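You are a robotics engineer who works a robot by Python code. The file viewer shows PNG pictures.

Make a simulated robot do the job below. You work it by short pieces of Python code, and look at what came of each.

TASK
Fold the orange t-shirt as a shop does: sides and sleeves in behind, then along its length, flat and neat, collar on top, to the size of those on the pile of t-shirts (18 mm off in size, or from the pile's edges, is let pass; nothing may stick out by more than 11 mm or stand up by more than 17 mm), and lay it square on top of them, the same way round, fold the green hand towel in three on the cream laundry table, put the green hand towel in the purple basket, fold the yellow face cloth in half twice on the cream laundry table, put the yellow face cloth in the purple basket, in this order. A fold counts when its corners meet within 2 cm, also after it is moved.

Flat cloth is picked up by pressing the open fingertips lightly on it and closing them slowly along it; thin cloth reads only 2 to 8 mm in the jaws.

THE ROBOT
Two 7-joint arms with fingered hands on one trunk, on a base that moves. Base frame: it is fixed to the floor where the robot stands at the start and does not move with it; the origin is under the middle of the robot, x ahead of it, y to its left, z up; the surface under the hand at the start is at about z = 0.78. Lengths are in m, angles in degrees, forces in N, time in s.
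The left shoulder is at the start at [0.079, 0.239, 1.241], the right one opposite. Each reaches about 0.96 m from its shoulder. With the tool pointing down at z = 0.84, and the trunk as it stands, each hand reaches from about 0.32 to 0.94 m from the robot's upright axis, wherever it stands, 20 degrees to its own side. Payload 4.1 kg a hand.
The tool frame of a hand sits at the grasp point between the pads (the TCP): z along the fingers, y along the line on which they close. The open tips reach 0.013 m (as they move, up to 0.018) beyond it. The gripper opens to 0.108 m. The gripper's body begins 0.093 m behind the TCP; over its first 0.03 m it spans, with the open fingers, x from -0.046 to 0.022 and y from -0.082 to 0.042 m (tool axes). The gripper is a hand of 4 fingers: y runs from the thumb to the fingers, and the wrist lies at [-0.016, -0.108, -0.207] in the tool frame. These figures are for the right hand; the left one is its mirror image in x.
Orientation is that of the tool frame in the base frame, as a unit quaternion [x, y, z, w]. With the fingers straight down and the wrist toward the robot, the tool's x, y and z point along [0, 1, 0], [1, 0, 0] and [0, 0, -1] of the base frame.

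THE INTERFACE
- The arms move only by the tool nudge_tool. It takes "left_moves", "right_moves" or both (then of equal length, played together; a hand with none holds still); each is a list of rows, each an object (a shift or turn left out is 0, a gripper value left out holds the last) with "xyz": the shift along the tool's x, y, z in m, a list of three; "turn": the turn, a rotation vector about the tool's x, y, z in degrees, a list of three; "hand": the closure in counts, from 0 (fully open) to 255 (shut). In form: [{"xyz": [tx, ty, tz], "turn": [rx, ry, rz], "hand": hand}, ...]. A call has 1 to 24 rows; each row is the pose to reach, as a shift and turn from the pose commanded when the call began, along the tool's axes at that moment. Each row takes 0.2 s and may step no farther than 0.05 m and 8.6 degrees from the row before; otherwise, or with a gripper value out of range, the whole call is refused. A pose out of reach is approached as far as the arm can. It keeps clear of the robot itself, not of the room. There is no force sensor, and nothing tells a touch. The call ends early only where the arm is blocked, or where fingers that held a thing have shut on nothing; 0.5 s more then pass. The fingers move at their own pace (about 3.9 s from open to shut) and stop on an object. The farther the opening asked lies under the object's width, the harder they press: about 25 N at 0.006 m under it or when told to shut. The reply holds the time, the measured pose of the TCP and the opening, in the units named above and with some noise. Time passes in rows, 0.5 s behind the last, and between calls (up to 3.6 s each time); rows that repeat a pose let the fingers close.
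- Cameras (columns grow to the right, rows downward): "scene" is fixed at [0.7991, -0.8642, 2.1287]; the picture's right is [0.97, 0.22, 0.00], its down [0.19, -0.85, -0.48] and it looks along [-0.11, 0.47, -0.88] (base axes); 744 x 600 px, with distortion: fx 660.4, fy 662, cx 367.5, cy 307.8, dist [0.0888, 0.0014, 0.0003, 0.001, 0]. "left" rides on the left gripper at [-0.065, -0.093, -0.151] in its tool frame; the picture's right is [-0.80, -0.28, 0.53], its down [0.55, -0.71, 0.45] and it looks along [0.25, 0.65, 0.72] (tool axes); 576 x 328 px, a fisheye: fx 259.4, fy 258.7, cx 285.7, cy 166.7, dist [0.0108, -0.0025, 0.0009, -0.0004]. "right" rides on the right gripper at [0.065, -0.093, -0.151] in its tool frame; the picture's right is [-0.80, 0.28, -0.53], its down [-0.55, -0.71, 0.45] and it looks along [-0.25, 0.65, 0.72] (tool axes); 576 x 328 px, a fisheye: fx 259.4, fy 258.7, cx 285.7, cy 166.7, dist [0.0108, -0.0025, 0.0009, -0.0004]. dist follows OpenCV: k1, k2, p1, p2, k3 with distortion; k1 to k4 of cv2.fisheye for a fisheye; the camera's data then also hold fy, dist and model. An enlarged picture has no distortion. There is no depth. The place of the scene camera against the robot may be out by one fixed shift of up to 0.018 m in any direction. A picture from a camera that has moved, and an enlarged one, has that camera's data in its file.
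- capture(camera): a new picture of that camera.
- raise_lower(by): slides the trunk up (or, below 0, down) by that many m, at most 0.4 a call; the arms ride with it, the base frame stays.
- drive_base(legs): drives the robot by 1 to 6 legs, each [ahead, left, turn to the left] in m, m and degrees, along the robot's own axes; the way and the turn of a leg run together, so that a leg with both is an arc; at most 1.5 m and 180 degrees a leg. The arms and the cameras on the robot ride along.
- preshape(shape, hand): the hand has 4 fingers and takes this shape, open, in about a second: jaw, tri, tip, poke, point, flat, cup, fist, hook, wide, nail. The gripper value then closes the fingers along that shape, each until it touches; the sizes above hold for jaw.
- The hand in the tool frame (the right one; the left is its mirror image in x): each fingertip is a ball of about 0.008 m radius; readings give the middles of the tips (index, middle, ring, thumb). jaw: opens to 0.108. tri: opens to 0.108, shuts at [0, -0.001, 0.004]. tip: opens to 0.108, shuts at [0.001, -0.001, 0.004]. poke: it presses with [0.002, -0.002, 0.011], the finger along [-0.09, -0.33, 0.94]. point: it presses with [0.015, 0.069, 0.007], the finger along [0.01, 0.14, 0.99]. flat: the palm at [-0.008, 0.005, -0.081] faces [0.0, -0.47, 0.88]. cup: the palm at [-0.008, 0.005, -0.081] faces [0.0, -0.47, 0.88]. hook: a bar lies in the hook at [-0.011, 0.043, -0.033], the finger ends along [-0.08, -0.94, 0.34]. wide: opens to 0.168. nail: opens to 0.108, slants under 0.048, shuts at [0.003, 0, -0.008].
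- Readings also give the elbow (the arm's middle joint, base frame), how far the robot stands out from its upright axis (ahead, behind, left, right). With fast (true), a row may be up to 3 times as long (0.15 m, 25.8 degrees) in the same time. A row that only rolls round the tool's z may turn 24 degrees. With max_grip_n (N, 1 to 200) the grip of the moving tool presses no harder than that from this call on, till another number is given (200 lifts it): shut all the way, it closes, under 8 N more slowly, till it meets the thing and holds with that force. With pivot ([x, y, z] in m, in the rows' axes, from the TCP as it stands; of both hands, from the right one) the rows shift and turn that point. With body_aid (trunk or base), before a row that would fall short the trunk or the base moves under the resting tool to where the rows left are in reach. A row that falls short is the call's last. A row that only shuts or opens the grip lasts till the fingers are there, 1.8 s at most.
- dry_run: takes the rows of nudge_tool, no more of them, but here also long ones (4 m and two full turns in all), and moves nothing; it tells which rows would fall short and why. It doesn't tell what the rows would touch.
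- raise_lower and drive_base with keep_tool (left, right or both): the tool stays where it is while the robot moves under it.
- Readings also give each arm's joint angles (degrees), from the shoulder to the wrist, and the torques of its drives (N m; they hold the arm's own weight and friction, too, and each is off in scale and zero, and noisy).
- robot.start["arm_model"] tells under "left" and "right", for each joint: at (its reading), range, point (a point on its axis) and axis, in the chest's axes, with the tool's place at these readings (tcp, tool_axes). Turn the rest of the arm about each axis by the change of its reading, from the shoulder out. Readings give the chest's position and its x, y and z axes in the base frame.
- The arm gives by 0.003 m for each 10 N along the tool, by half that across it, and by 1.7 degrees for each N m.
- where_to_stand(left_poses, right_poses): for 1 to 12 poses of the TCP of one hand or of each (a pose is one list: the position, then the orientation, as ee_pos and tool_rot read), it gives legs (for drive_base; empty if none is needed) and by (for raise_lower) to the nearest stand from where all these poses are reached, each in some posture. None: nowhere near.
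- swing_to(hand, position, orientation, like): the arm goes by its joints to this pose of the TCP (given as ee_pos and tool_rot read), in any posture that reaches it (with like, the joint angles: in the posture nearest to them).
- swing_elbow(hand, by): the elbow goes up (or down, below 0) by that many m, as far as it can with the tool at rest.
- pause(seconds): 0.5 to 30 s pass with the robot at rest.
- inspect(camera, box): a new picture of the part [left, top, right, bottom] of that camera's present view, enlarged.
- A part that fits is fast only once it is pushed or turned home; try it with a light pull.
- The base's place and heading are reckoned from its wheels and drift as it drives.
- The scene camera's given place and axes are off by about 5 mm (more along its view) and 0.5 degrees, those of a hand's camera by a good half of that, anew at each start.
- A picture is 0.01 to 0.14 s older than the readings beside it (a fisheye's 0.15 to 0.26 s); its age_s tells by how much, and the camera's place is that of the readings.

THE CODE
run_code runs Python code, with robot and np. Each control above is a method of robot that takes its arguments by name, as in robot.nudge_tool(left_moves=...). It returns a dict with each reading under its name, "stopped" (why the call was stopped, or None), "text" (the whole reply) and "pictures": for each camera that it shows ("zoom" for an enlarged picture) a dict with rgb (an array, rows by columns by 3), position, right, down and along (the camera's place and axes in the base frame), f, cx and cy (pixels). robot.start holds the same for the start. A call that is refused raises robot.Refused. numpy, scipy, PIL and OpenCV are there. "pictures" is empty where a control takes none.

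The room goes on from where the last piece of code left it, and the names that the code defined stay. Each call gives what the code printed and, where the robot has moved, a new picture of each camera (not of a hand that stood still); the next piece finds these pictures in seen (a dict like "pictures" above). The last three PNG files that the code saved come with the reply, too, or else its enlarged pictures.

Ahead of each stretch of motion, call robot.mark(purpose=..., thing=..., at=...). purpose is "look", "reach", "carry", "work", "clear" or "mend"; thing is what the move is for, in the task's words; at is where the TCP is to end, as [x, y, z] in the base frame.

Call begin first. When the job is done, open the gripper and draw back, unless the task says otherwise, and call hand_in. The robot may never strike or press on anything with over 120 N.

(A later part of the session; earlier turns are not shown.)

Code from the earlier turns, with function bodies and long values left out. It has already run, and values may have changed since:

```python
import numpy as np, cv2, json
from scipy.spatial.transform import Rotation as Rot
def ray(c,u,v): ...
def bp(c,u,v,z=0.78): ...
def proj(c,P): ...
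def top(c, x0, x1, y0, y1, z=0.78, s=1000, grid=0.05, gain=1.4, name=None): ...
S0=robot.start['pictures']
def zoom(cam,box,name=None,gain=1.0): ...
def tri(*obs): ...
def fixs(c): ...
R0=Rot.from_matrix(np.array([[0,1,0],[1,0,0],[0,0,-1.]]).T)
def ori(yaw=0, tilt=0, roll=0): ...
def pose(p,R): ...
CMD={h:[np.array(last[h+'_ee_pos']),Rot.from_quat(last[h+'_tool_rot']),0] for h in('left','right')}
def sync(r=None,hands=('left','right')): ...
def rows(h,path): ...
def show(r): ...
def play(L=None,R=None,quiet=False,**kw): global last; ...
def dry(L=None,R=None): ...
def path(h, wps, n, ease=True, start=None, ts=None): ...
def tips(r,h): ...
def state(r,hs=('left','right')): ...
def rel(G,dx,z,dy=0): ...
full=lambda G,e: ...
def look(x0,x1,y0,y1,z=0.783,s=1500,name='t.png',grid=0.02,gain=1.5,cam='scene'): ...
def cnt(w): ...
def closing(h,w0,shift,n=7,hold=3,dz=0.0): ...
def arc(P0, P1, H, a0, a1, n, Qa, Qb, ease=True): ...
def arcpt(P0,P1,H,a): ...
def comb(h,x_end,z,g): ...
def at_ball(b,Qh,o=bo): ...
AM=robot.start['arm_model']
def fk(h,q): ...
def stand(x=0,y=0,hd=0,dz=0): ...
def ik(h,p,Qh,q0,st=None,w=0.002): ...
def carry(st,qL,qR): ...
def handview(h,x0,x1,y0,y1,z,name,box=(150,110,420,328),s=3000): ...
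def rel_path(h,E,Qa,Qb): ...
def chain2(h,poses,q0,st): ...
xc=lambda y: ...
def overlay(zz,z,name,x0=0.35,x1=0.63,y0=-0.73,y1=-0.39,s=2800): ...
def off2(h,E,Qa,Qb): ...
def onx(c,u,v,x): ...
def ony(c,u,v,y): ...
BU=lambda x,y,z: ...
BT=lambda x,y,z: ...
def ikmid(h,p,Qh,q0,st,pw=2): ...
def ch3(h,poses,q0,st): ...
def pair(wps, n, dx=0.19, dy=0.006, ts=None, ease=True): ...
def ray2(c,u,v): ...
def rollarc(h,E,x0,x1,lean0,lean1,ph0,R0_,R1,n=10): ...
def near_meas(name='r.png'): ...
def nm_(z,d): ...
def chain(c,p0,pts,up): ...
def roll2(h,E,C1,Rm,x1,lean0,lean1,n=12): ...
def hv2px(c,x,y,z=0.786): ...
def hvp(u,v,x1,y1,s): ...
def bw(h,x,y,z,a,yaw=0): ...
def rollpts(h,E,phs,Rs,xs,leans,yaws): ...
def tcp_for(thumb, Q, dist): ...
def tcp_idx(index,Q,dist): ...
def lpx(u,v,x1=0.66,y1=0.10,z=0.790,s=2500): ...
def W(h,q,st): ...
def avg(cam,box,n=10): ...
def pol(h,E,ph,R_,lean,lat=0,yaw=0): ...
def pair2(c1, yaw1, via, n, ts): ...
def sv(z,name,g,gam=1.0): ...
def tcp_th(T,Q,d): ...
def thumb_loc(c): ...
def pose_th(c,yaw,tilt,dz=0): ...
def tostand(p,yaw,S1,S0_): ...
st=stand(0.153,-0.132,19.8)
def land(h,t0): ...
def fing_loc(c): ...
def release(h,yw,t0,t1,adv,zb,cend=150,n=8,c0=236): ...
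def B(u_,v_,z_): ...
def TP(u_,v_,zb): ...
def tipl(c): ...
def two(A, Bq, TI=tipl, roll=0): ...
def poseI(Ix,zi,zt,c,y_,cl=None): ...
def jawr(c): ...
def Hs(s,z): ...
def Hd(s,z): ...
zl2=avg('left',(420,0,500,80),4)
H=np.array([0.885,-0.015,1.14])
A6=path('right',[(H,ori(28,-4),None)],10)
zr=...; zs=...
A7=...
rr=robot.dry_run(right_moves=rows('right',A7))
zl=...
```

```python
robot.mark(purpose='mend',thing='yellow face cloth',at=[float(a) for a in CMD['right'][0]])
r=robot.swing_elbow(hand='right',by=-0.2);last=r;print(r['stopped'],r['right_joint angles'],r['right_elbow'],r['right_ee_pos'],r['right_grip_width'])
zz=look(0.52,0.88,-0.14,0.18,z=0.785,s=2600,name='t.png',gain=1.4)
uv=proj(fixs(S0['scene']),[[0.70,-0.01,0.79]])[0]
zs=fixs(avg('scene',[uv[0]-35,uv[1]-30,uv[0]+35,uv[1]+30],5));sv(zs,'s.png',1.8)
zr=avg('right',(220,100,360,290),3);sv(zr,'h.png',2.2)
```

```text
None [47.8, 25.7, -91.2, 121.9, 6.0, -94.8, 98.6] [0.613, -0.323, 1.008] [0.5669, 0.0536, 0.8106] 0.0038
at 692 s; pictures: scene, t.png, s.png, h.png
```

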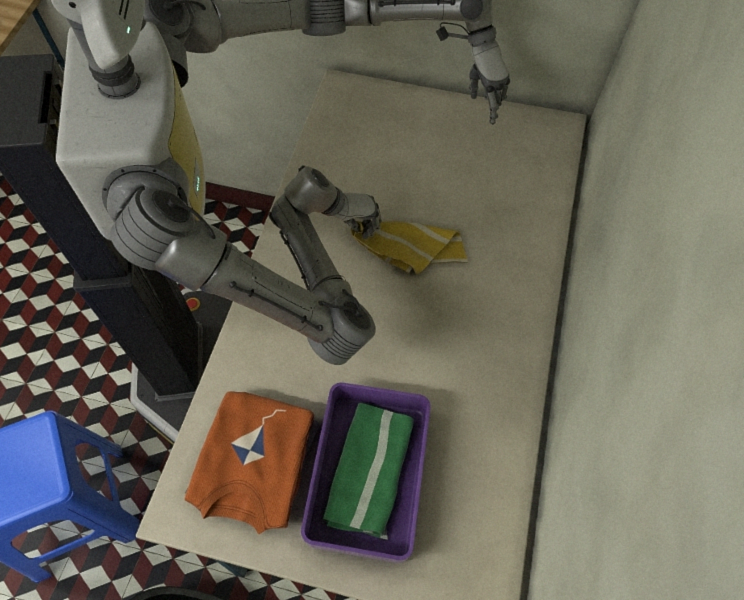

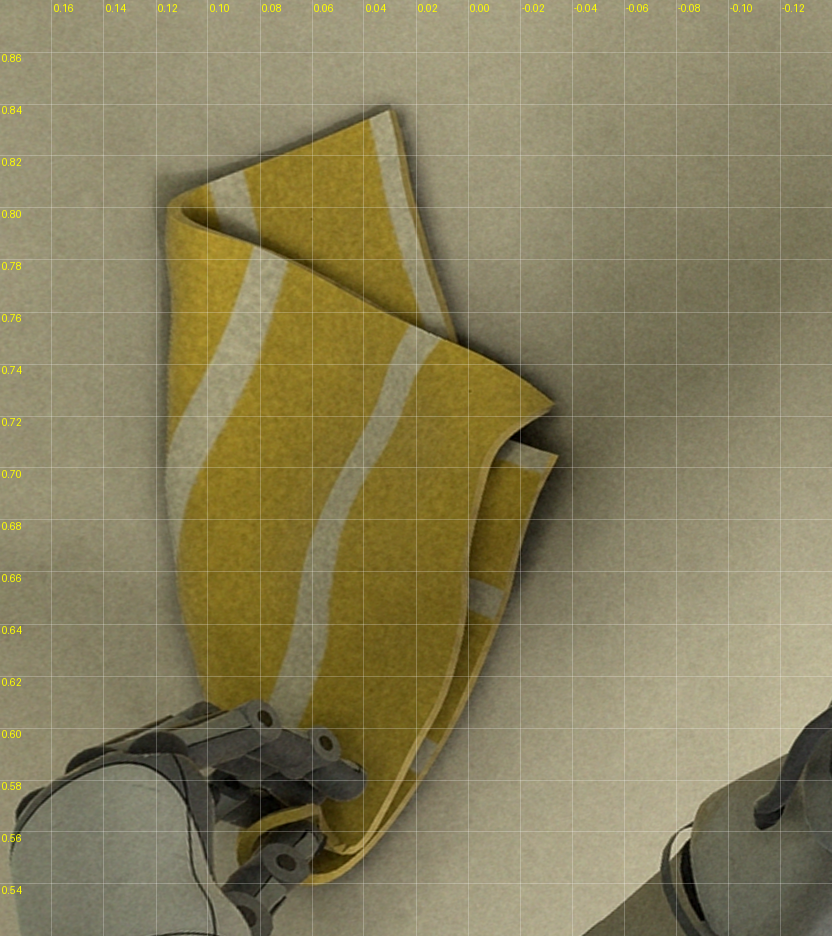

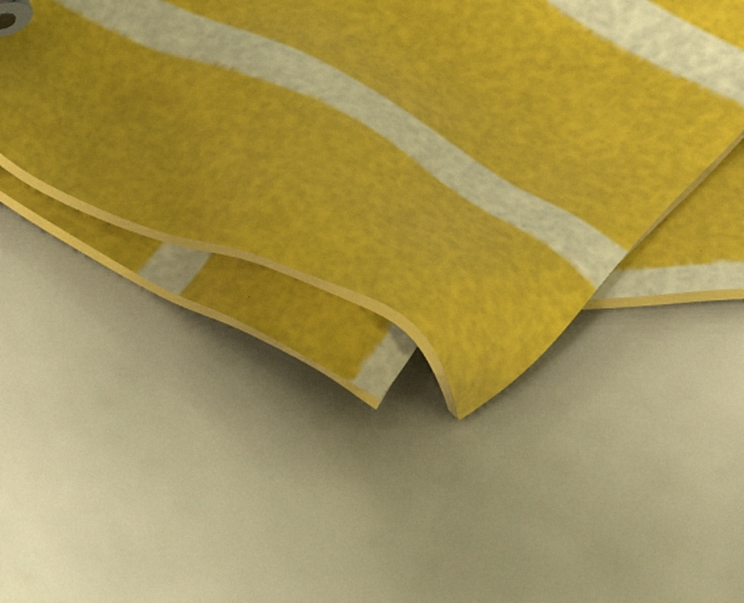

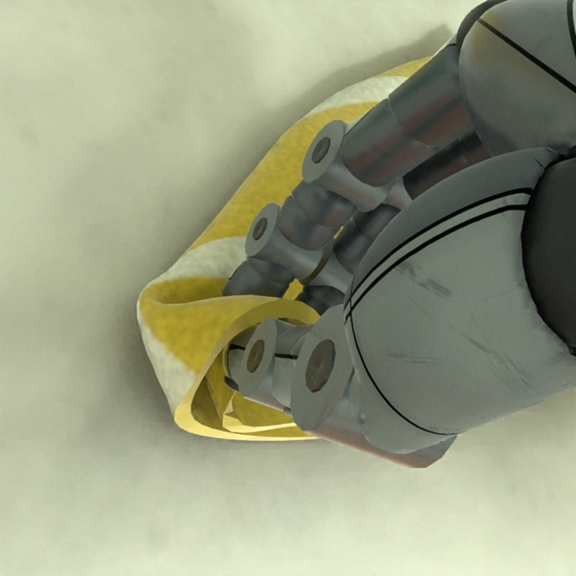

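```python
print(last['left_joint angles'],last['left_elbow'])
for yw_ in(-85,-100,-115):
    Pp=[(np.array([0.76,0.2,0.9]),ori((yw_-50)/2,2),None),(np.array([0.735,0.005,0.85]),ori(yw_,2),None),(np.array([0.735,0.005,0.797]),ori(yw_,2),None)]
    rr=robot.dry_run(left_moves=rows('left',Pp));print(yw_,rr['text'][:200])
    q=np.array(last['left_joint angles'])
    for p,Q,_ in Pp:
        q,e,el=ik('left',p,Q,q,st)
    print(np.round(q),round(e,3),el)
print(AM['left']['range'])
```

```text
[59.1, 38.6, -34.8, 55.4, 89.7, -74.5, -55.3] [0.404, 0.388, 1.129]
-85 every row is in reach
left fingertips at the last pose, as now bent (base frame): [[0.739, -0.041, 0.795], [0.743, 0.014, 0.848], [0.761, 0.018, 0.857], [0.736, 0.053, 0.792]]
[ 51.  17. -53.  79.  80. -69. -51.] 0.0 [0.4292 0.2646 1.0208]
-100 every row is in reach
left fingertips at the last pose, as now bent (base frame): [[0.727, -0.04, 0.795], [0.745, 0.011, 0.848], [0.763, 0.011, 0.857], [0.748, 0.052, 0.792]]
[ 55.  14. -52.  70.  87. -77. -68.] 0.0 [0.4537 0.2426 1.0395]
-115 every row is in reach
left fingertips at the last pose, as now bent (base frame): [[0.715, -0.036, 0.794], [0.746, 0.009, 0.848], [0.763, 0.003, 0.857], [0.759, 0.047, 0.792]]
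[ 60.   9. -53.  59.  91. -86. -85.] 0.0 [0.4773 0.2108 1.059 ]
[[-66.0, 170.0], [-23.0, 147.0], [-147.0, 147.0], [2.0, 144.0], [-164.0, 164.0], [-115.0, 115.0], [-172.0, 172.0]]
at 692 s; pictures: scene
```

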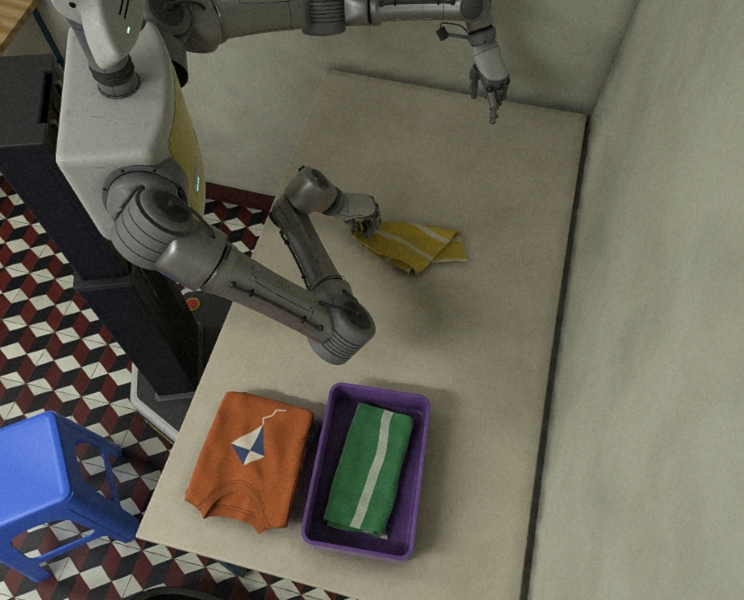

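```python
robot.mark(purpose='mend',thing='yellow face cloth',at=[0.735,0.0,0.86])
r=robot.preshape(shape='jaw',hand='left');last=r;CMD['left'][2]=0
Qg=ori(-105,1.8)
L=path('left',[(np.array([0.775,0.19,0.90]),ori(-78,2),110),(np.array([0.737,-0.003,0.862]),Qg,188)],15)
r=play(L=L,quiet=True);state(r,('left',));print(r['left_joint angles'],r['left_elbow']);print(tips(r,'left'))
cl=robot.capture(camera='left')['pictures']['left']
uv=proj(cl,[[0.725,-0.01,0.80]])[0]
zl=avg('left',[uv[0]-55,uv[1]-55,uv[0]+55,uv[1]+55],4);sv(zl,'l.png',2.0)
uv=proj(fixs(S0['scene']),[[0.70,-0.01,0.79]])[0]
zs=fixs(avg('scene',[uv[0]-35,uv[1]-30,uv[0]+35,uv[1]+30],3));sv(zs,'s.png',1.8)
```

```text
left z 0.862 dz 0.0 w 0.0278 tipz [0.85   0.8508 0.8541 0.8508] loc [ 0.0213  0.0047  0.0222  0.0039  0.0233  0.0006 -0.0218  0.0025] tq [25.1, 4.0, 7.07, 3.95, 0.06, 0.36]
[59.1, 15.1, -50.5, 74.9, 90.3, -83.0, -65.3] [0.467, 0.252, 1.068]
[[ 0.7244 -0.0204  0.858 ]
 [ 0.7397 -0.0253  0.8588]
 [ 0.7566 -0.0308  0.8621]
 [ 0.7432  0.0193  0.8588]]
at 697 s; pictures: scene, left, l.png, s.png
```

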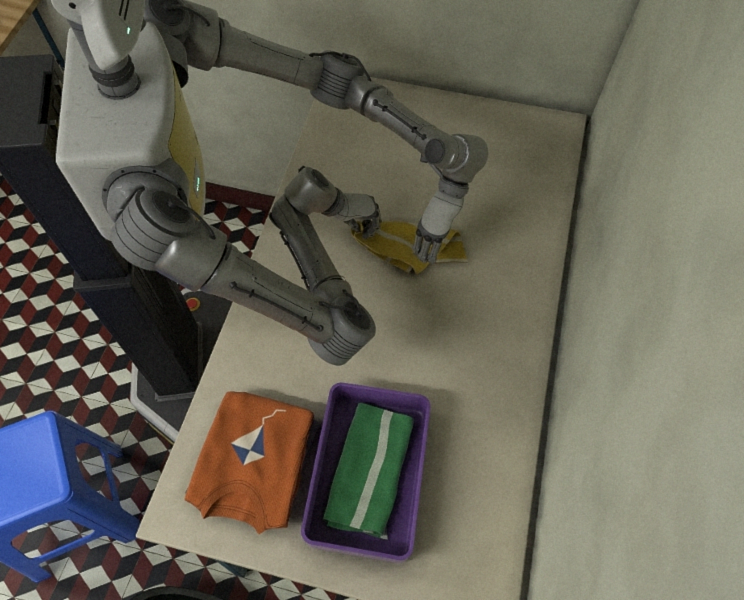

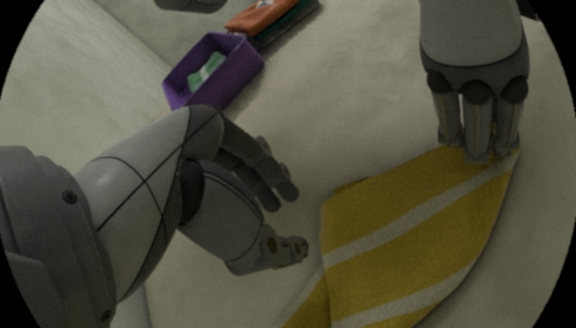

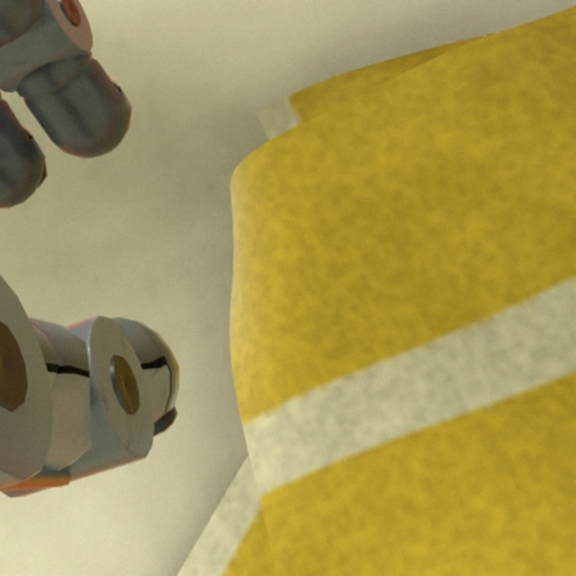

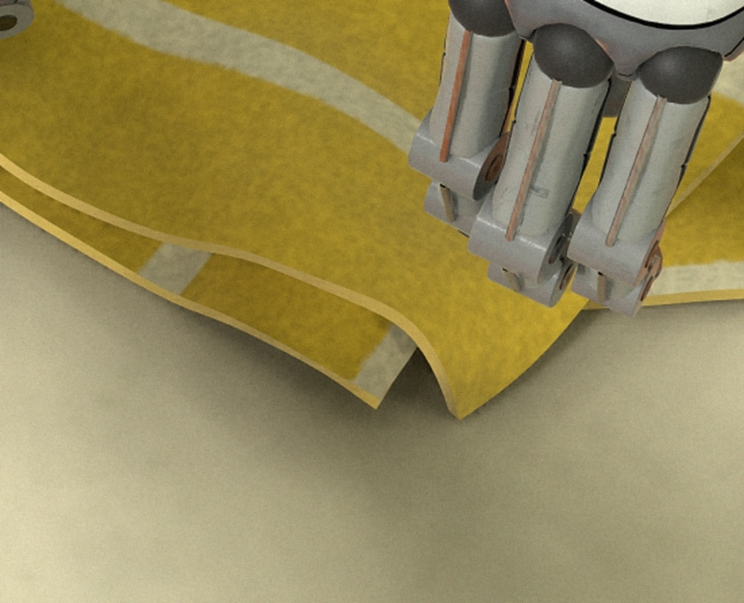

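```python
print('B_R',tri((zs,378,407),(zl,257,110)))
print('stripe outer',tri((zs,597,282),(zl,243,422)),'inner',tri((zs,626,250),(zl,262,495)))
print('ridge',tri((zs,415,328),(zl,236,170)),tri((zs,390,308),(zl,260,148)))
print('tip',[np.round(bp(zs,460,418,z=z),4) for z in(0.783,0.79,0.80)])
for z in(0.783,0.79,0.80):print(z,proj(zl,[bp(zs,460,418,z=z)]))
print('far edge',[[np.round(bp(zs,*p,z=z),3) for z in(0.785,0.795)] for p in((500,390),(540,352),(580,305))])
print('bottom edge',[np.round(bp(zs,*p,z=0.782),4) for p in((590,308),(700,302))],[np.round(bp(zl,*p,z=0.783),4) for p in((178,575),(245,460))])
```

```text
B_R (array([ 0.7058, -0.0411,  0.7957]), array([0.0004, 0.0004]))
stripe outer (array([0.7493, 0.0061, 0.7933]), array([0.0009, 0.0009])) inner (array([0.7546, 0.0178, 0.7915]), array([0.0006, 0.0006]))
ridge (array([ 0.7138, -0.0255,  0.8087]), array([0.0025, 0.0025])) (array([ 0.7072, -0.0233,  0.8116]), array([0.0025, 0.0025]))
tip [array([ 0.7249, -0.0318,  0.783 ]), array([ 0.7253, -0.0362,  0.79  ]), array([ 0.7258, -0.0424,  0.8   ])]
0.783 [[242.7454 221.9346]]
0.79 [[215.871  198.7245]]
0.8 [[176.8483 165.0222]]
far edge [[array([ 0.733, -0.023,  0.785]), array([ 0.733, -0.03 ,  0.795])], [array([ 0.74 , -0.011,  0.785]), array([ 0.741, -0.017,  0.795])], [array([0.747, 0.004, 0.785]), array([ 0.747, -0.002,  0.795])]]
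bottom edge [array([0.7494, 0.0061, 0.782 ]), array([0.7748, 0.0136, 0.782 ])] [array([0.7788, 0.0142, 0.783 ]), array([0.7549, 0.0069, 0.783 ])]
at 697 s; pictures: none, as the robot has not moved
```

```python
def thumbL(c):
    t=thumb_loc(c).copy();t[0]*=-1;return t
Qg=ori(-106,-2.5);cg=197
tb=np.array([0.743,0.0167,0.7925])
pg=tb-Qg.apply(thumbL(cg));print(pg,pg+Qg.apply([-0.009,0.020,0.004]))
robot.mark(purpose='mend',thing='yellow face cloth',at=[float(a) for a in pg])
L=path('left',[(pg+[0.002,-0.001,0.028],Qg,cg),(pg,Qg,cg)],8,ts=[0.45,1])
r=play(L=L,quiet=True);state(r,('left',));print(tips(r,'left'))
zl=avg('left',[230,140,360,270],3);sv(zl,'l.png',2.2)
zs=fixs(avg('scene',[uv[0]-25,uv[1]-30,uv[0]+35,uv[1]+22],3));sv(zs,'s.png',1.9)
```

```text
[ 0.7364 -0.0032  0.7944] [ 0.7223 -0.0198  0.7895]
  left z 0.7965 dz 2.1 w 0.0243 tipz [0.7837 0.7834 0.7879 0.7855] loc [ 0.0199  0.0039  0.0203  0.0043  0.0211 -0.0002 -0.0192  0.0038] tq [22.71, 3.14, 4.83, 2.57, -0.27, 0.06]
[[ 0.7238 -0.0187  0.7917]
 [ 0.7407 -0.0239  0.7914]
 [ 0.7573 -0.0297  0.7959]
 [ 0.7436  0.0163  0.7935]]
at 699 s; pictures: scene, left, l.png, s.png
```

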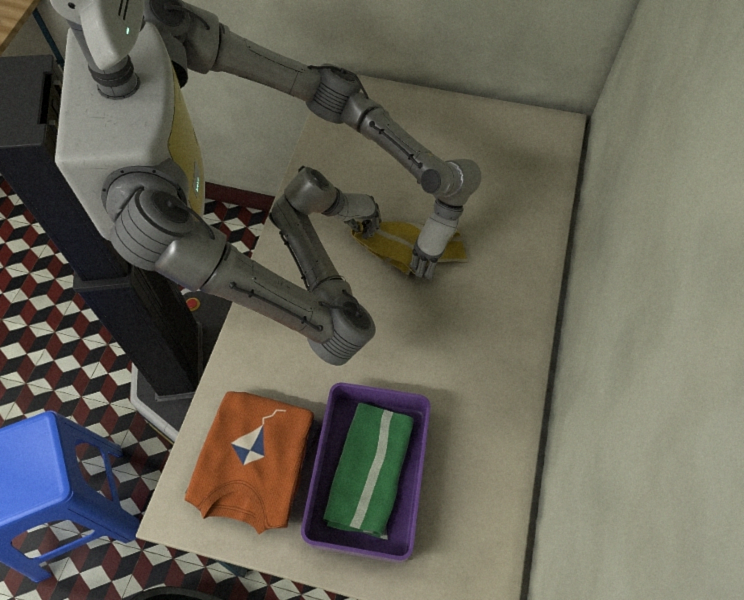

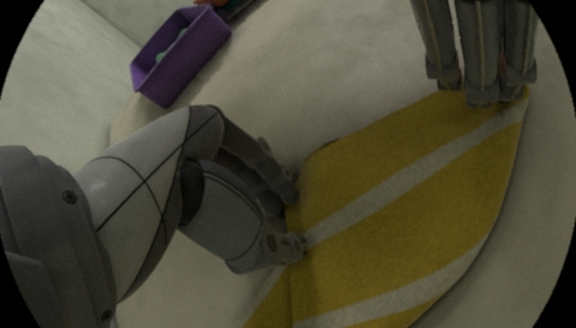

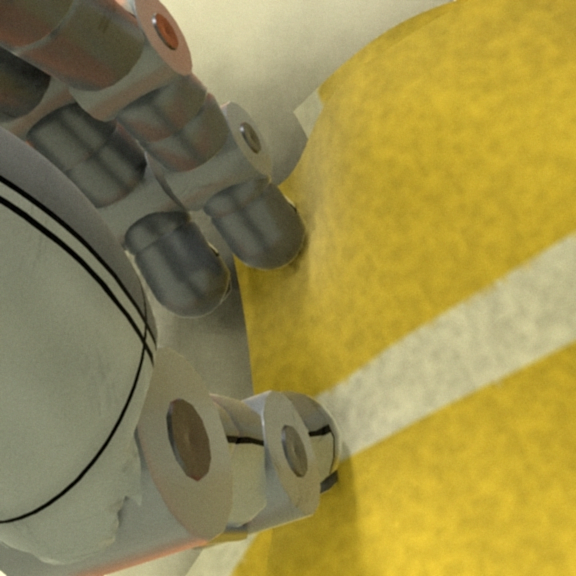

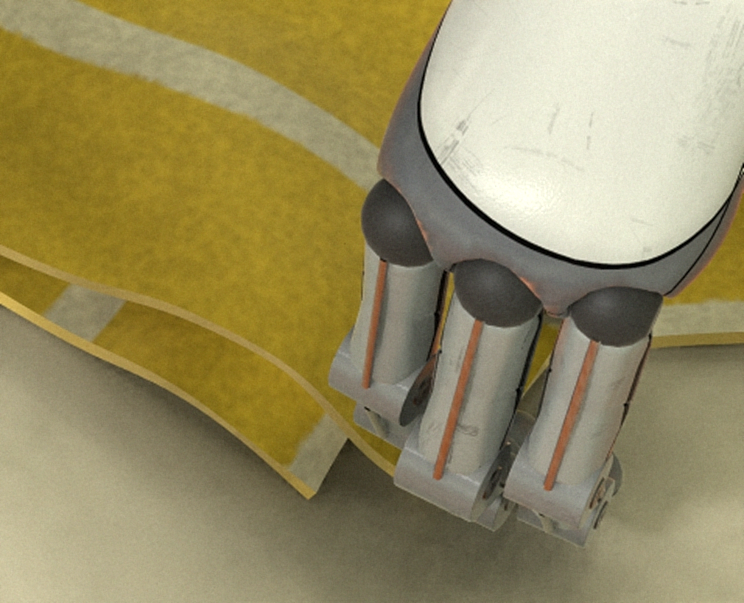

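```python
C=[]
for c,cl_ in zip((206,215,224,233,243,255,255,255),(201,210,219,228,236,240,240,240)):
    C.append((tb-Qg.apply(thumbL(cl_))+[0,0,0.0003],Qg,c))
r=play(L=C,quiet=True,max_grip_n=14);state(r,('left',))
p1=CMD['left'][0]+[0.0,0.015,0.05]
r=play(L=path('left',[(p1,ori(-100,0),None)],5),quiet=True);state(r,('left',))
zl=zoom('left',[230,130,390,290]);sv(zl,'l.png',2.2)
zs=fixs(zoom('scene',[uv[0]-45,uv[1]-50,uv[0]+55,uv[1]+30]));sv(zs,'s.png',1.9)
```

```text
left z 0.7961 dz 0.9 w 0.0106 tipz [0.783  0.7844 0.7886 0.7872] loc [ 0.0123  0.0046  0.0121  0.0033  0.0074 -0.0007 -0.0048  0.0011] tq [23.58, 4.21, 5.42, 3.2, -0.34, 0.13]
  left z 0.8457 dz 0.5 w 0.0048 tipz [0.8328 0.8342 0.8382 0.8354] loc [ 0.0111  0.0049  0.0114  0.0035  0.005  -0.0005 -0.0064  0.0023] tq [25.45, 3.81, 7.12, 3.68, 0.09, 0.32]
at 704 s; pictures: scene, left, l.png, s.png
```

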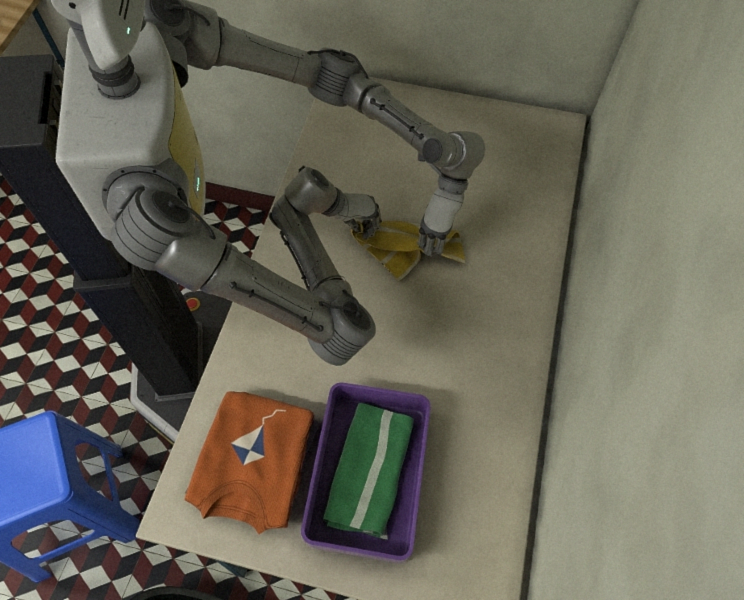

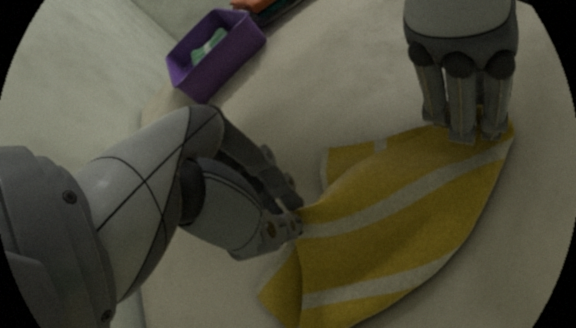

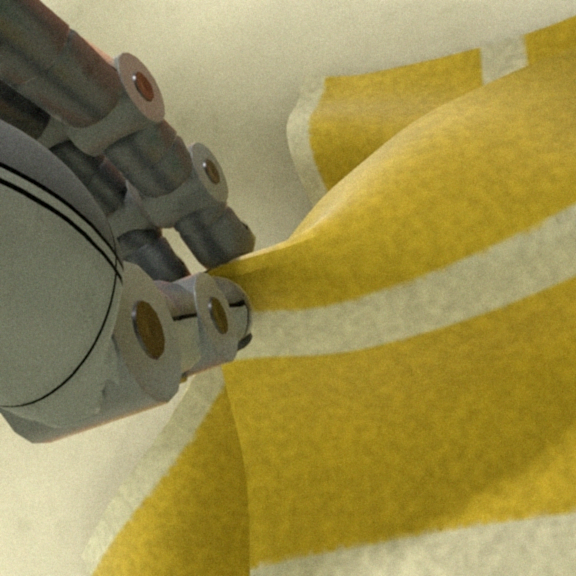

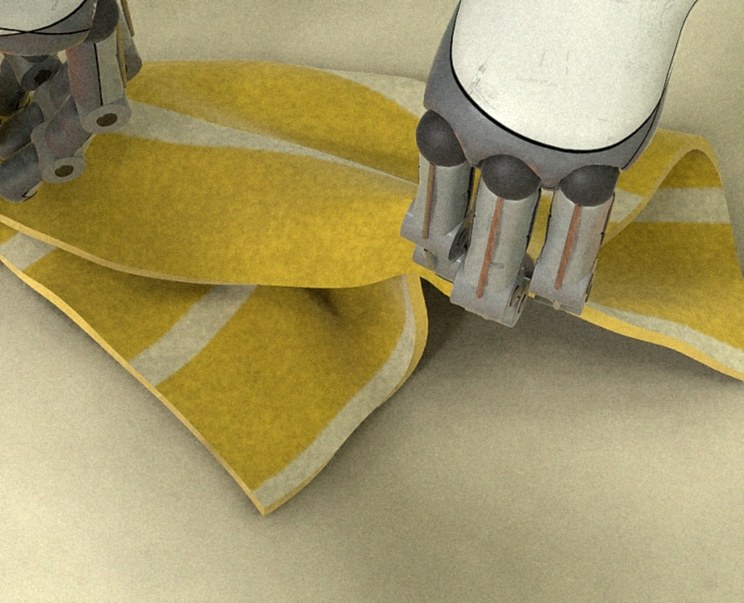

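```python
pL1=np.array([0.745,0.175,1.04]);pR1=np.array([0.745,-0.02,1.04])
L=path('left',[(np.array([0.735,0.08,0.93]),ori(-75,2),None),(np.array([0.74,0.14,1.0]),ori(-42,2),None),(pL1,ori(-12,2),None)],16,ts=[0.35,0.68,1])
R=path('right',[(np.array([0.58,0.0,0.885]),ori(28,2),None),(np.array([0.655,-0.025,0.98]),ori(30,2),None),(pR1,ori(32,2),None)],16,ts=[0.35,0.68,1])
print([round(float(np.linalg.norm(a[0]-b[0])),3) for a,b in zip(L,R)])
camL=[a[0]+a[1].apply([-0.065,-0.093,-0.151]) for a in L];camR=[a[0]+a[1].apply([0.065,-0.093,-0.151]) for a in R]
print([round(float(np.linalg.norm(a-b)),3) for a,b in zip(camL,camR)])
rr=robot.dry_run(left_moves=rows('left',L),right_moves=rows('right',R));print(rr['text'][:300])
```

```text
[0.177, 0.175, 0.173, 0.174, 0.176, 0.18, 0.183, 0.184, 0.185, 0.186, 0.187, 0.189, 0.191, 0.192, 0.194, 0.195]
[0.25, 0.247, 0.245, 0.243, 0.241, 0.24, 0.233, 0.223, 0.212, 0.201, 0.189, 0.179, 0.169, 0.161, 0.154, 0.149]
every row is in reach
left fingertips at the last pose, as now bent (base frame): [[0.754, 0.166, 1.035], [0.758, 0.184, 1.036], [0.755, 0.202, 1.04], [0.738, 0.176, 1.037]]
right fingertips at the last pose, as now bent (base frame): [[0.749, -0.006, 1.035], [0.758, -0.023, 1.035], [0.763, -0.04, 1
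at 704 s; pictures: scene
```

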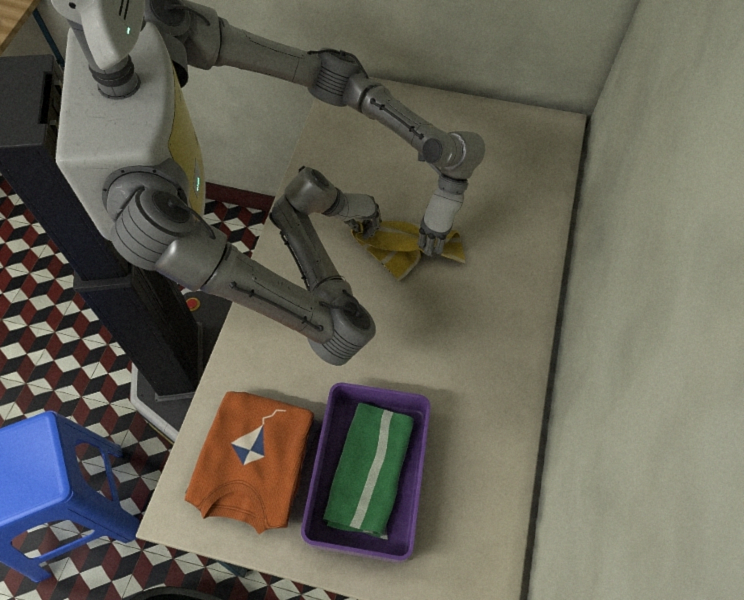

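```python
robot.mark(purpose='mend',thing='yellow face cloth',at=[float(a) for a in pL1])
r=play(L,R,quiet=True);state(r);print(r['right_joint angles'],r['right_elbow'],r['left_joint angles'],r['left_elbow'])
uv=proj(fixs(S0['scene']),[[0.745,0.08,0.93]])[0]
zs=fixs(zoom('scene',[uv[0]-90,uv[1]-80,uv[0]+90,uv[1]+80]));sv(zs,'s.png',1.6)
```

```text
left z 1.0394 dz -0.6 w 0.0048 tipz [1.027  1.0283 1.0321 1.0288] loc [ 0.0111  0.0049  0.0114  0.0035  0.005  -0.0005 -0.0064  0.0023] tq [23.47, 7.39, 7.78, 2.2, -1.13, 0.8]
  right z 1.0394 dz -0.6 w 0.0038 tipz [1.0273 1.0274 1.0312 1.0289] loc [ 0.0098  0.0045  0.0088  0.0043  0.0039  0.0003 -0.0062  0.0023] tq [24.56, 7.72, 12.07, 1.42, -0.94, 0.0]
[64.0, 52.2, -63.2, 130.5, 42.6, -85.2, 76.8] [0.677, -0.432, 1.183] [51.5, 37.2, -38.5, 114.7, 46.6, -84.8, 34.8] [0.38, 0.384, 1.081]
at 707 s; pictures: scene, right, left, s.png
```

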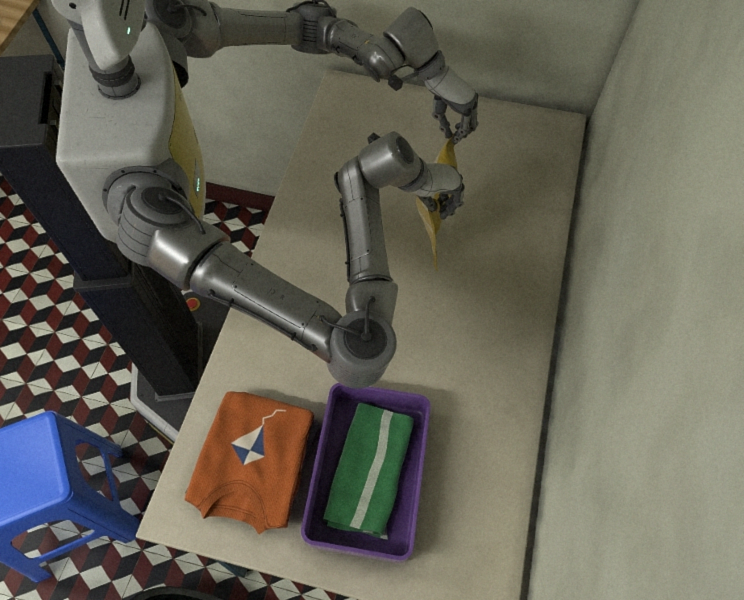

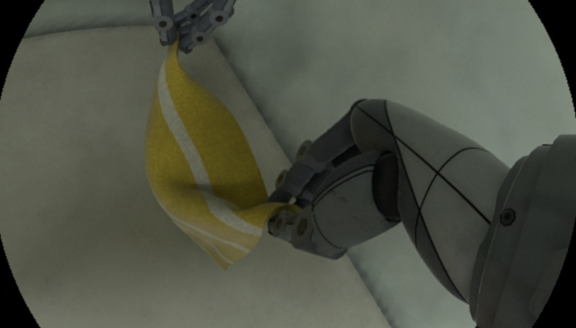

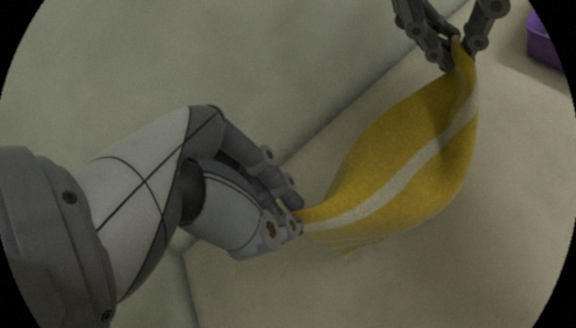

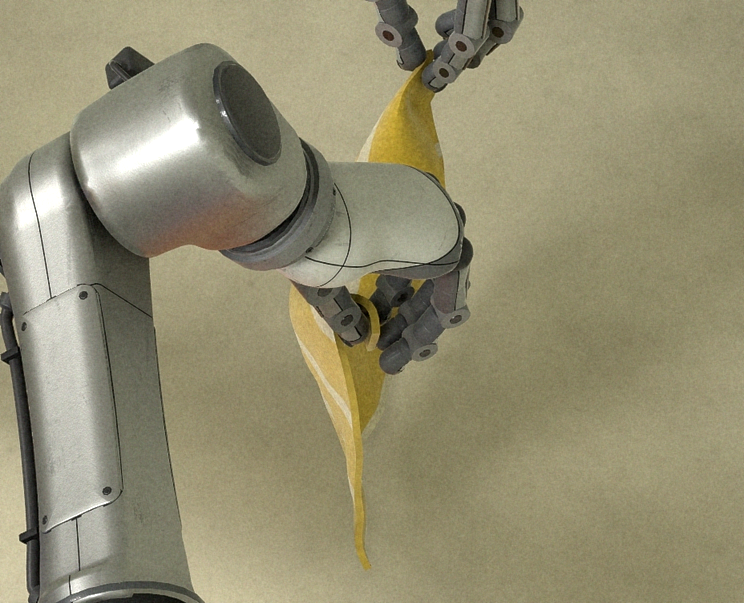

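```python
yw=18;u=np.array([np.cos(np.radians(yw)),np.sin(np.radians(yw)),0]);v=np.array([-u[1],u[0],0])
Hc=np.array([0.865,0.10,1.045]);hw=0.110
L=path('left',[(Hc+hw*v,ori(5,2),None)],8);R=path('right',[(Hc-hw*v,ori(60,2),None)],8)
rr=robot.dry_run(left_moves=rows('left',L),right_moves=rows('right',R));print(rr['text'][:100])
if 'every row' in rr['text']:
    robot.mark(purpose='mend',thing='yellow face cloth',at=[float(a) for a in R[-1][0]])
    r=play(L,R,quiet=True);state(r);print(r['right_joint angles'],r['right_elbow'],r['left_joint angles'],r['left_elbow'])
    uv=proj(fixs(S0['scene']),[Hc-[0,0,0.1]])[0]
    zs=fixs(zoom('scene',[uv[0]-90,uv[1]-80,uv[0]+90,uv[1]+80]));sv(zs,'s.png',1.6)
```

```text
every row is in reach
left fingertips at the last pose, as now bent (base frame): [[0.843, 0.198, 1.
  left z 1.0446 dz -0.4 w 0.0045 tipz [1.0321 1.0335 1.0372 1.0341] loc [ 0.0111  0.0049  0.0114  0.0035  0.005  -0.0005 -0.0064  0.0023] tq [25.15, 9.13, 7.9, 2.82, -1.57, 0.42]
  right z 1.0443 dz -0.7 w 0.0038 tipz [1.033  1.0323 1.0362 1.0338] loc [ 0.0111  0.0037  0.0088  0.0043  0.0039  0.0003 -0.0062  0.0023] tq [29.67, 11.28, 13.64, 0.19, -0.78, 0.43]
[70.1, 51.6, -61.3, 97.0, 71.1, -56.8, 21.1] [0.686, -0.415, 1.217] [59.0, 30.5, -40.8, 95.8, 38.4, -85.0, 42.3] [0.431, 0.345, 1.104]
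at 712 s; pictures: scene, right, left, s.png
```

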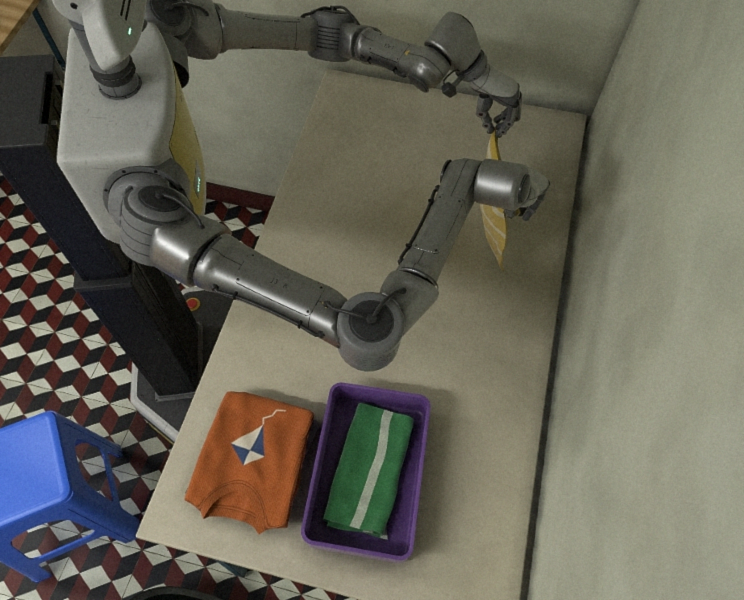

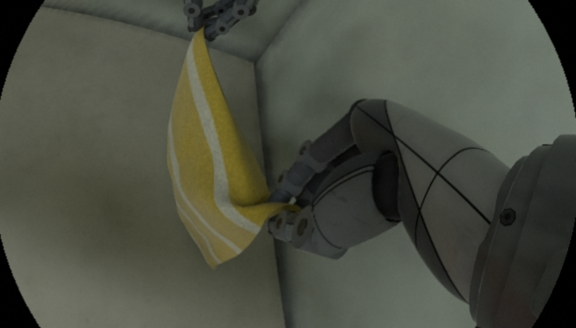

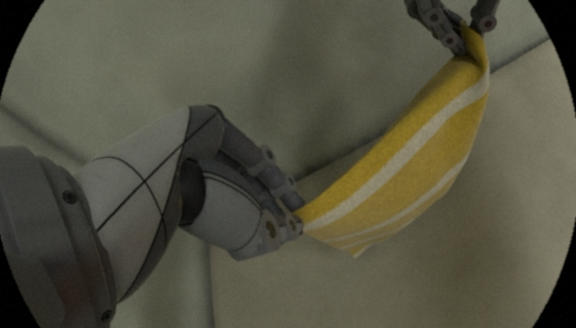

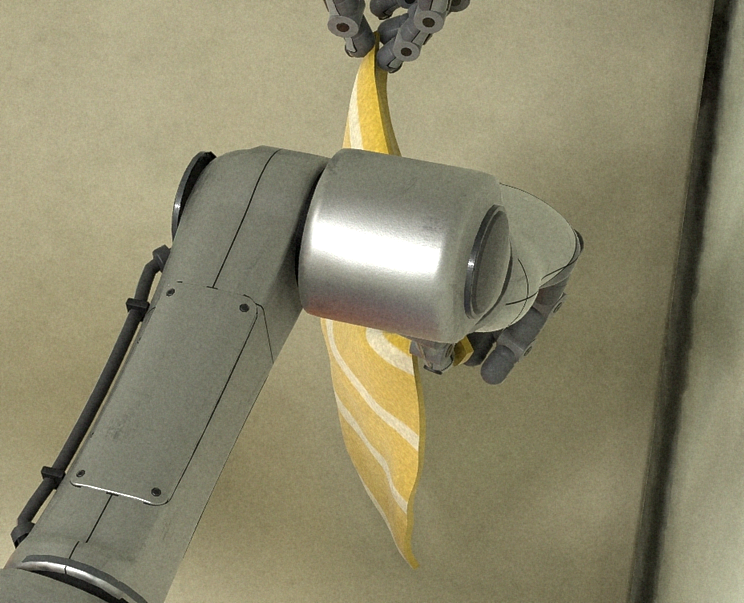

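```python
wp=[(0.02,1.015,2),(0.08,0.968,5),(0.15,0.908,10),(0.215,0.848,17),(0.26,0.812,24)]
def lnd(h,y_):
    p=CMD[h][0].copy()
    return path(h,[(np.r_[(p-s*u)[:2],z_],ori(yw,t)*R0.inv()*Rot.from_euler('z',y_-yw,degrees=True)*R0,None) for s,z_,t in wp],18)
L=lnd('left',5);R=lnd('right',60)
rr=robot.dry_run(left_moves=rows('left',L),right_moves=rows('right',R));print(rr['text'][:400])
if 'every row' in rr['text']:
    robot.mark(purpose='mend',thing='yellow face cloth',at=[float(a) for a in R[-1][0]])
    r=play(L,R,quiet=True);state(r);print(r['right_joint angles'],r['right_elbow'],r['left_joint angles'],r['left_elbow'])
    zz=look(0.52,0.92,-0.16,0.24,z=0.784,s=2200,name='t.png',gain=1.4)
```

```text
every row is in reach
left fingertips at the last pose, as now bent (base frame): [[0.597, 0.118, 0.81], [0.594, 0.137, 0.813], [0.585, 0.153, 0.816], [0.579, 0.123, 0.807]]
right fingertips at the last pose, as now bent (base frame): [[0.651, -0.07, 0.808], [0.666, -0.081, 0.813], [0.676, -0.095, 0.82], [0.649, -0.088, 0.807]]
  left z 0.8118 dz -0.2 w 0.0045 tipz [0.8025 0.806  0.8085 0.7994] loc [ 0.0111  0.0053  0.0114  0.0035  0.005  -0.0005 -0.0055  0.0023] tq [9.95, 4.95, 4.31, 6.64, -1.4, 0.19]
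  right z 0.8111 dz -0.9 w 0.0038 tipz [0.8006 0.8045 0.8115 0.7986] loc [ 0.0111  0.0037  0.0088  0.0043  0.0039  0.0003 -0.0062  0.0023] tq [12.72, 9.25, 8.46, 6.08, -0.65, -0.03]
[16.3, 49.3, -66.7, 125.1, -18.9, -50.8, 49.6] [0.495, -0.544, 0.986] [9.7, 34.2, -61.7, 120.8, -31.1, -64.8, 64.3] [0.149, 0.325, 0.916]
at 718 s; pictures: scene, right, left, t.png
```

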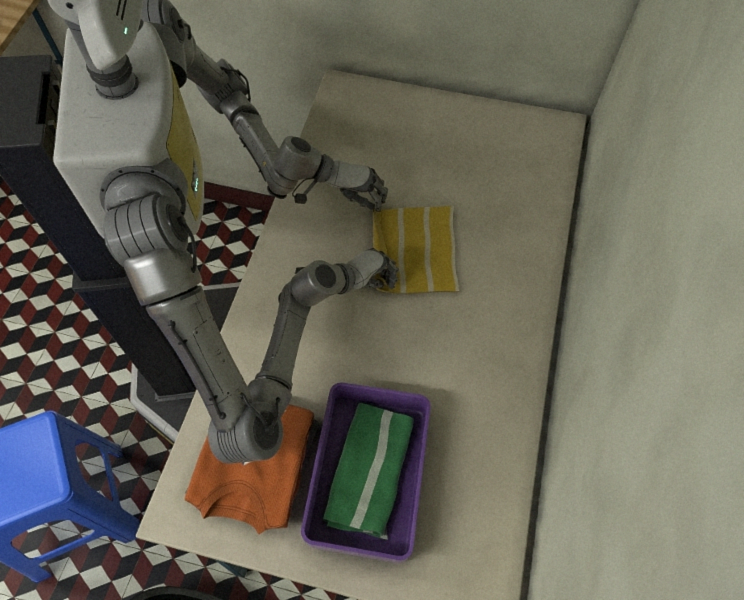

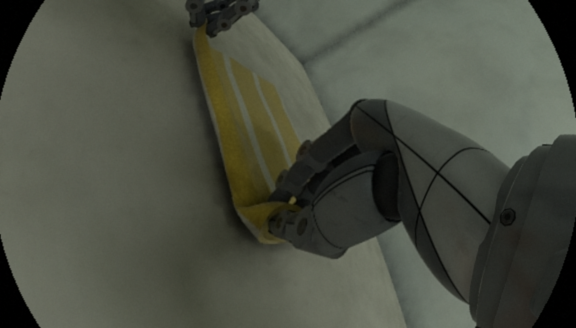

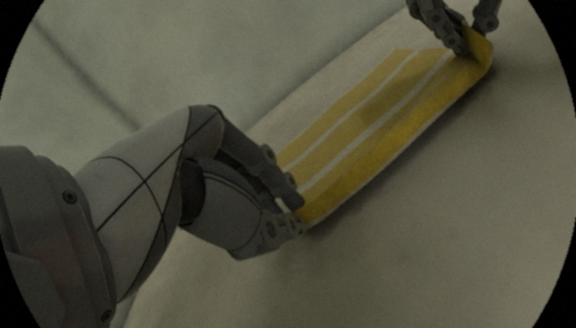

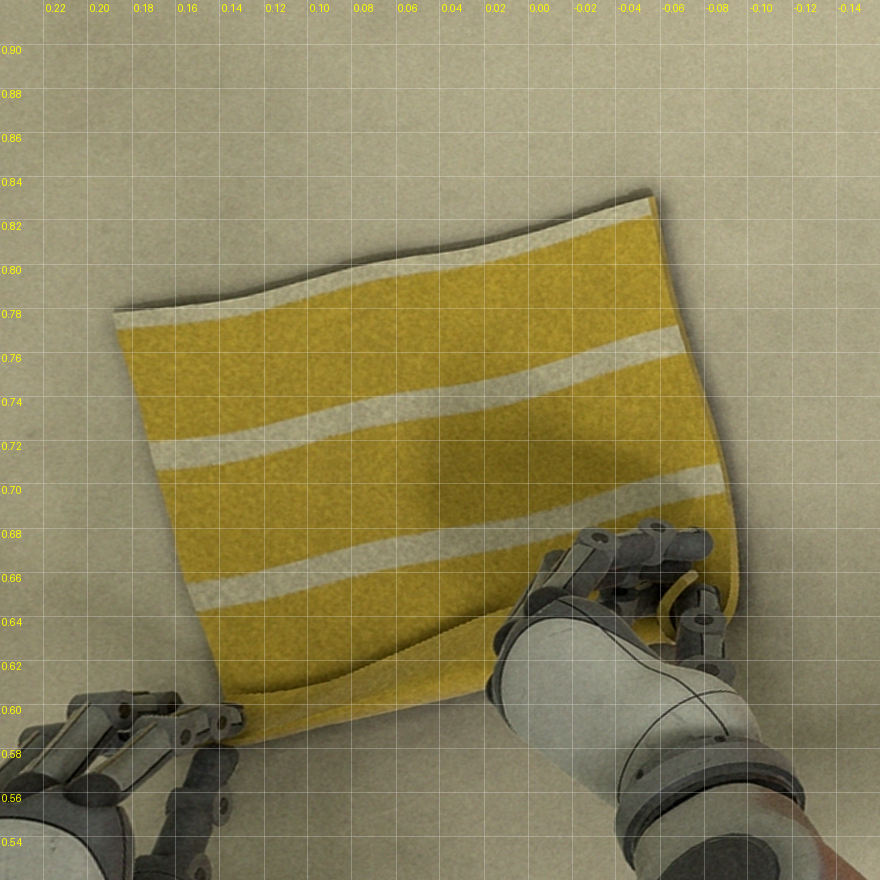

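```python
def tq(y_,t): return ori(yw,t)*R0.inv()*Rot.from_euler('z',y_-yw,degrees=True)*R0
def rel2(h,y0,y1):
    p=CMD[h][0].copy()
    st_=[(0.004,0.0,24,y0,233),(0.010,0.0,24,y0,211),(0.018,0.0,23,y0,189),(0.028,0.002,21,y0,166),(0.04,0.008,18,y0,166),(0.048,0.022,14,y0+(y1-y0)*0.1,166),(0.048,0.042,10,y0+(y1-y0)*0.25,166),(0.038,0.06,6,y0+(y1-y0)*0.42,166),(0.02,0.07,3,y0+(y1-y0)*0.58,166)]
    return [(p-s*u+[0,0,dz],tq(y_,t),c) for s,dz,t,y_,c in st_]
L=rel2('left',5,14);R=rel2('right',60,16)
rr=robot.dry_run(left_moves=rows('left',L),right_moves=rows('right',R));print(rr['text'][:100])
if 'every row' in rr['text']:
    robot.mark(purpose='clear',thing='yellow face cloth',at=[float(a) for a in R[-1][0]])
    r=play(L,R,quiet=True);state(r);print(r['right_joint angles'],r['right_elbow'],r['left_joint angles'],r['left_elbow'])
    zz=look(0.50,0.90,-0.16,0.24,z=0.784,s=2200,name='t.png',gain=1.4)
```

```text
every row is in reach
left fingertips at the last pose, as now bent (base frame): [[0.577, 0.112, 0.
  left z 0.8814 dz -0.6 w 0.0355 tipz [0.8701 0.8706 0.8759 0.8689] loc [ 0.025   0.0045  0.0268  0.0042  0.0267 -0.001  -0.0271  0.0032] tq [12.6, 3.25, 4.44, 6.0, -1.35, 0.55]
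  right z 0.8814 dz -0.6 w 0.0378 tipz [0.8702 0.8709 0.8749 0.869 ] loc [ 0.0253  0.0044  0.0256  0.0039  0.0276  0.0002 -0.0269  0.0031] tq [14.89, 6.35, 8.14, 6.07, -0.85, 0.2]
[25.1, 44.3, -60.3, 139.9, 7.2, -88.6, 64.4] [0.54, -0.494, 0.987] [20.1, 29.7, -53.9, 135.8, 0.6, -97.6, 56.9] [0.228, 0.321, 0.924]
at 721 s; pictures: scene, right, left, t.png
```

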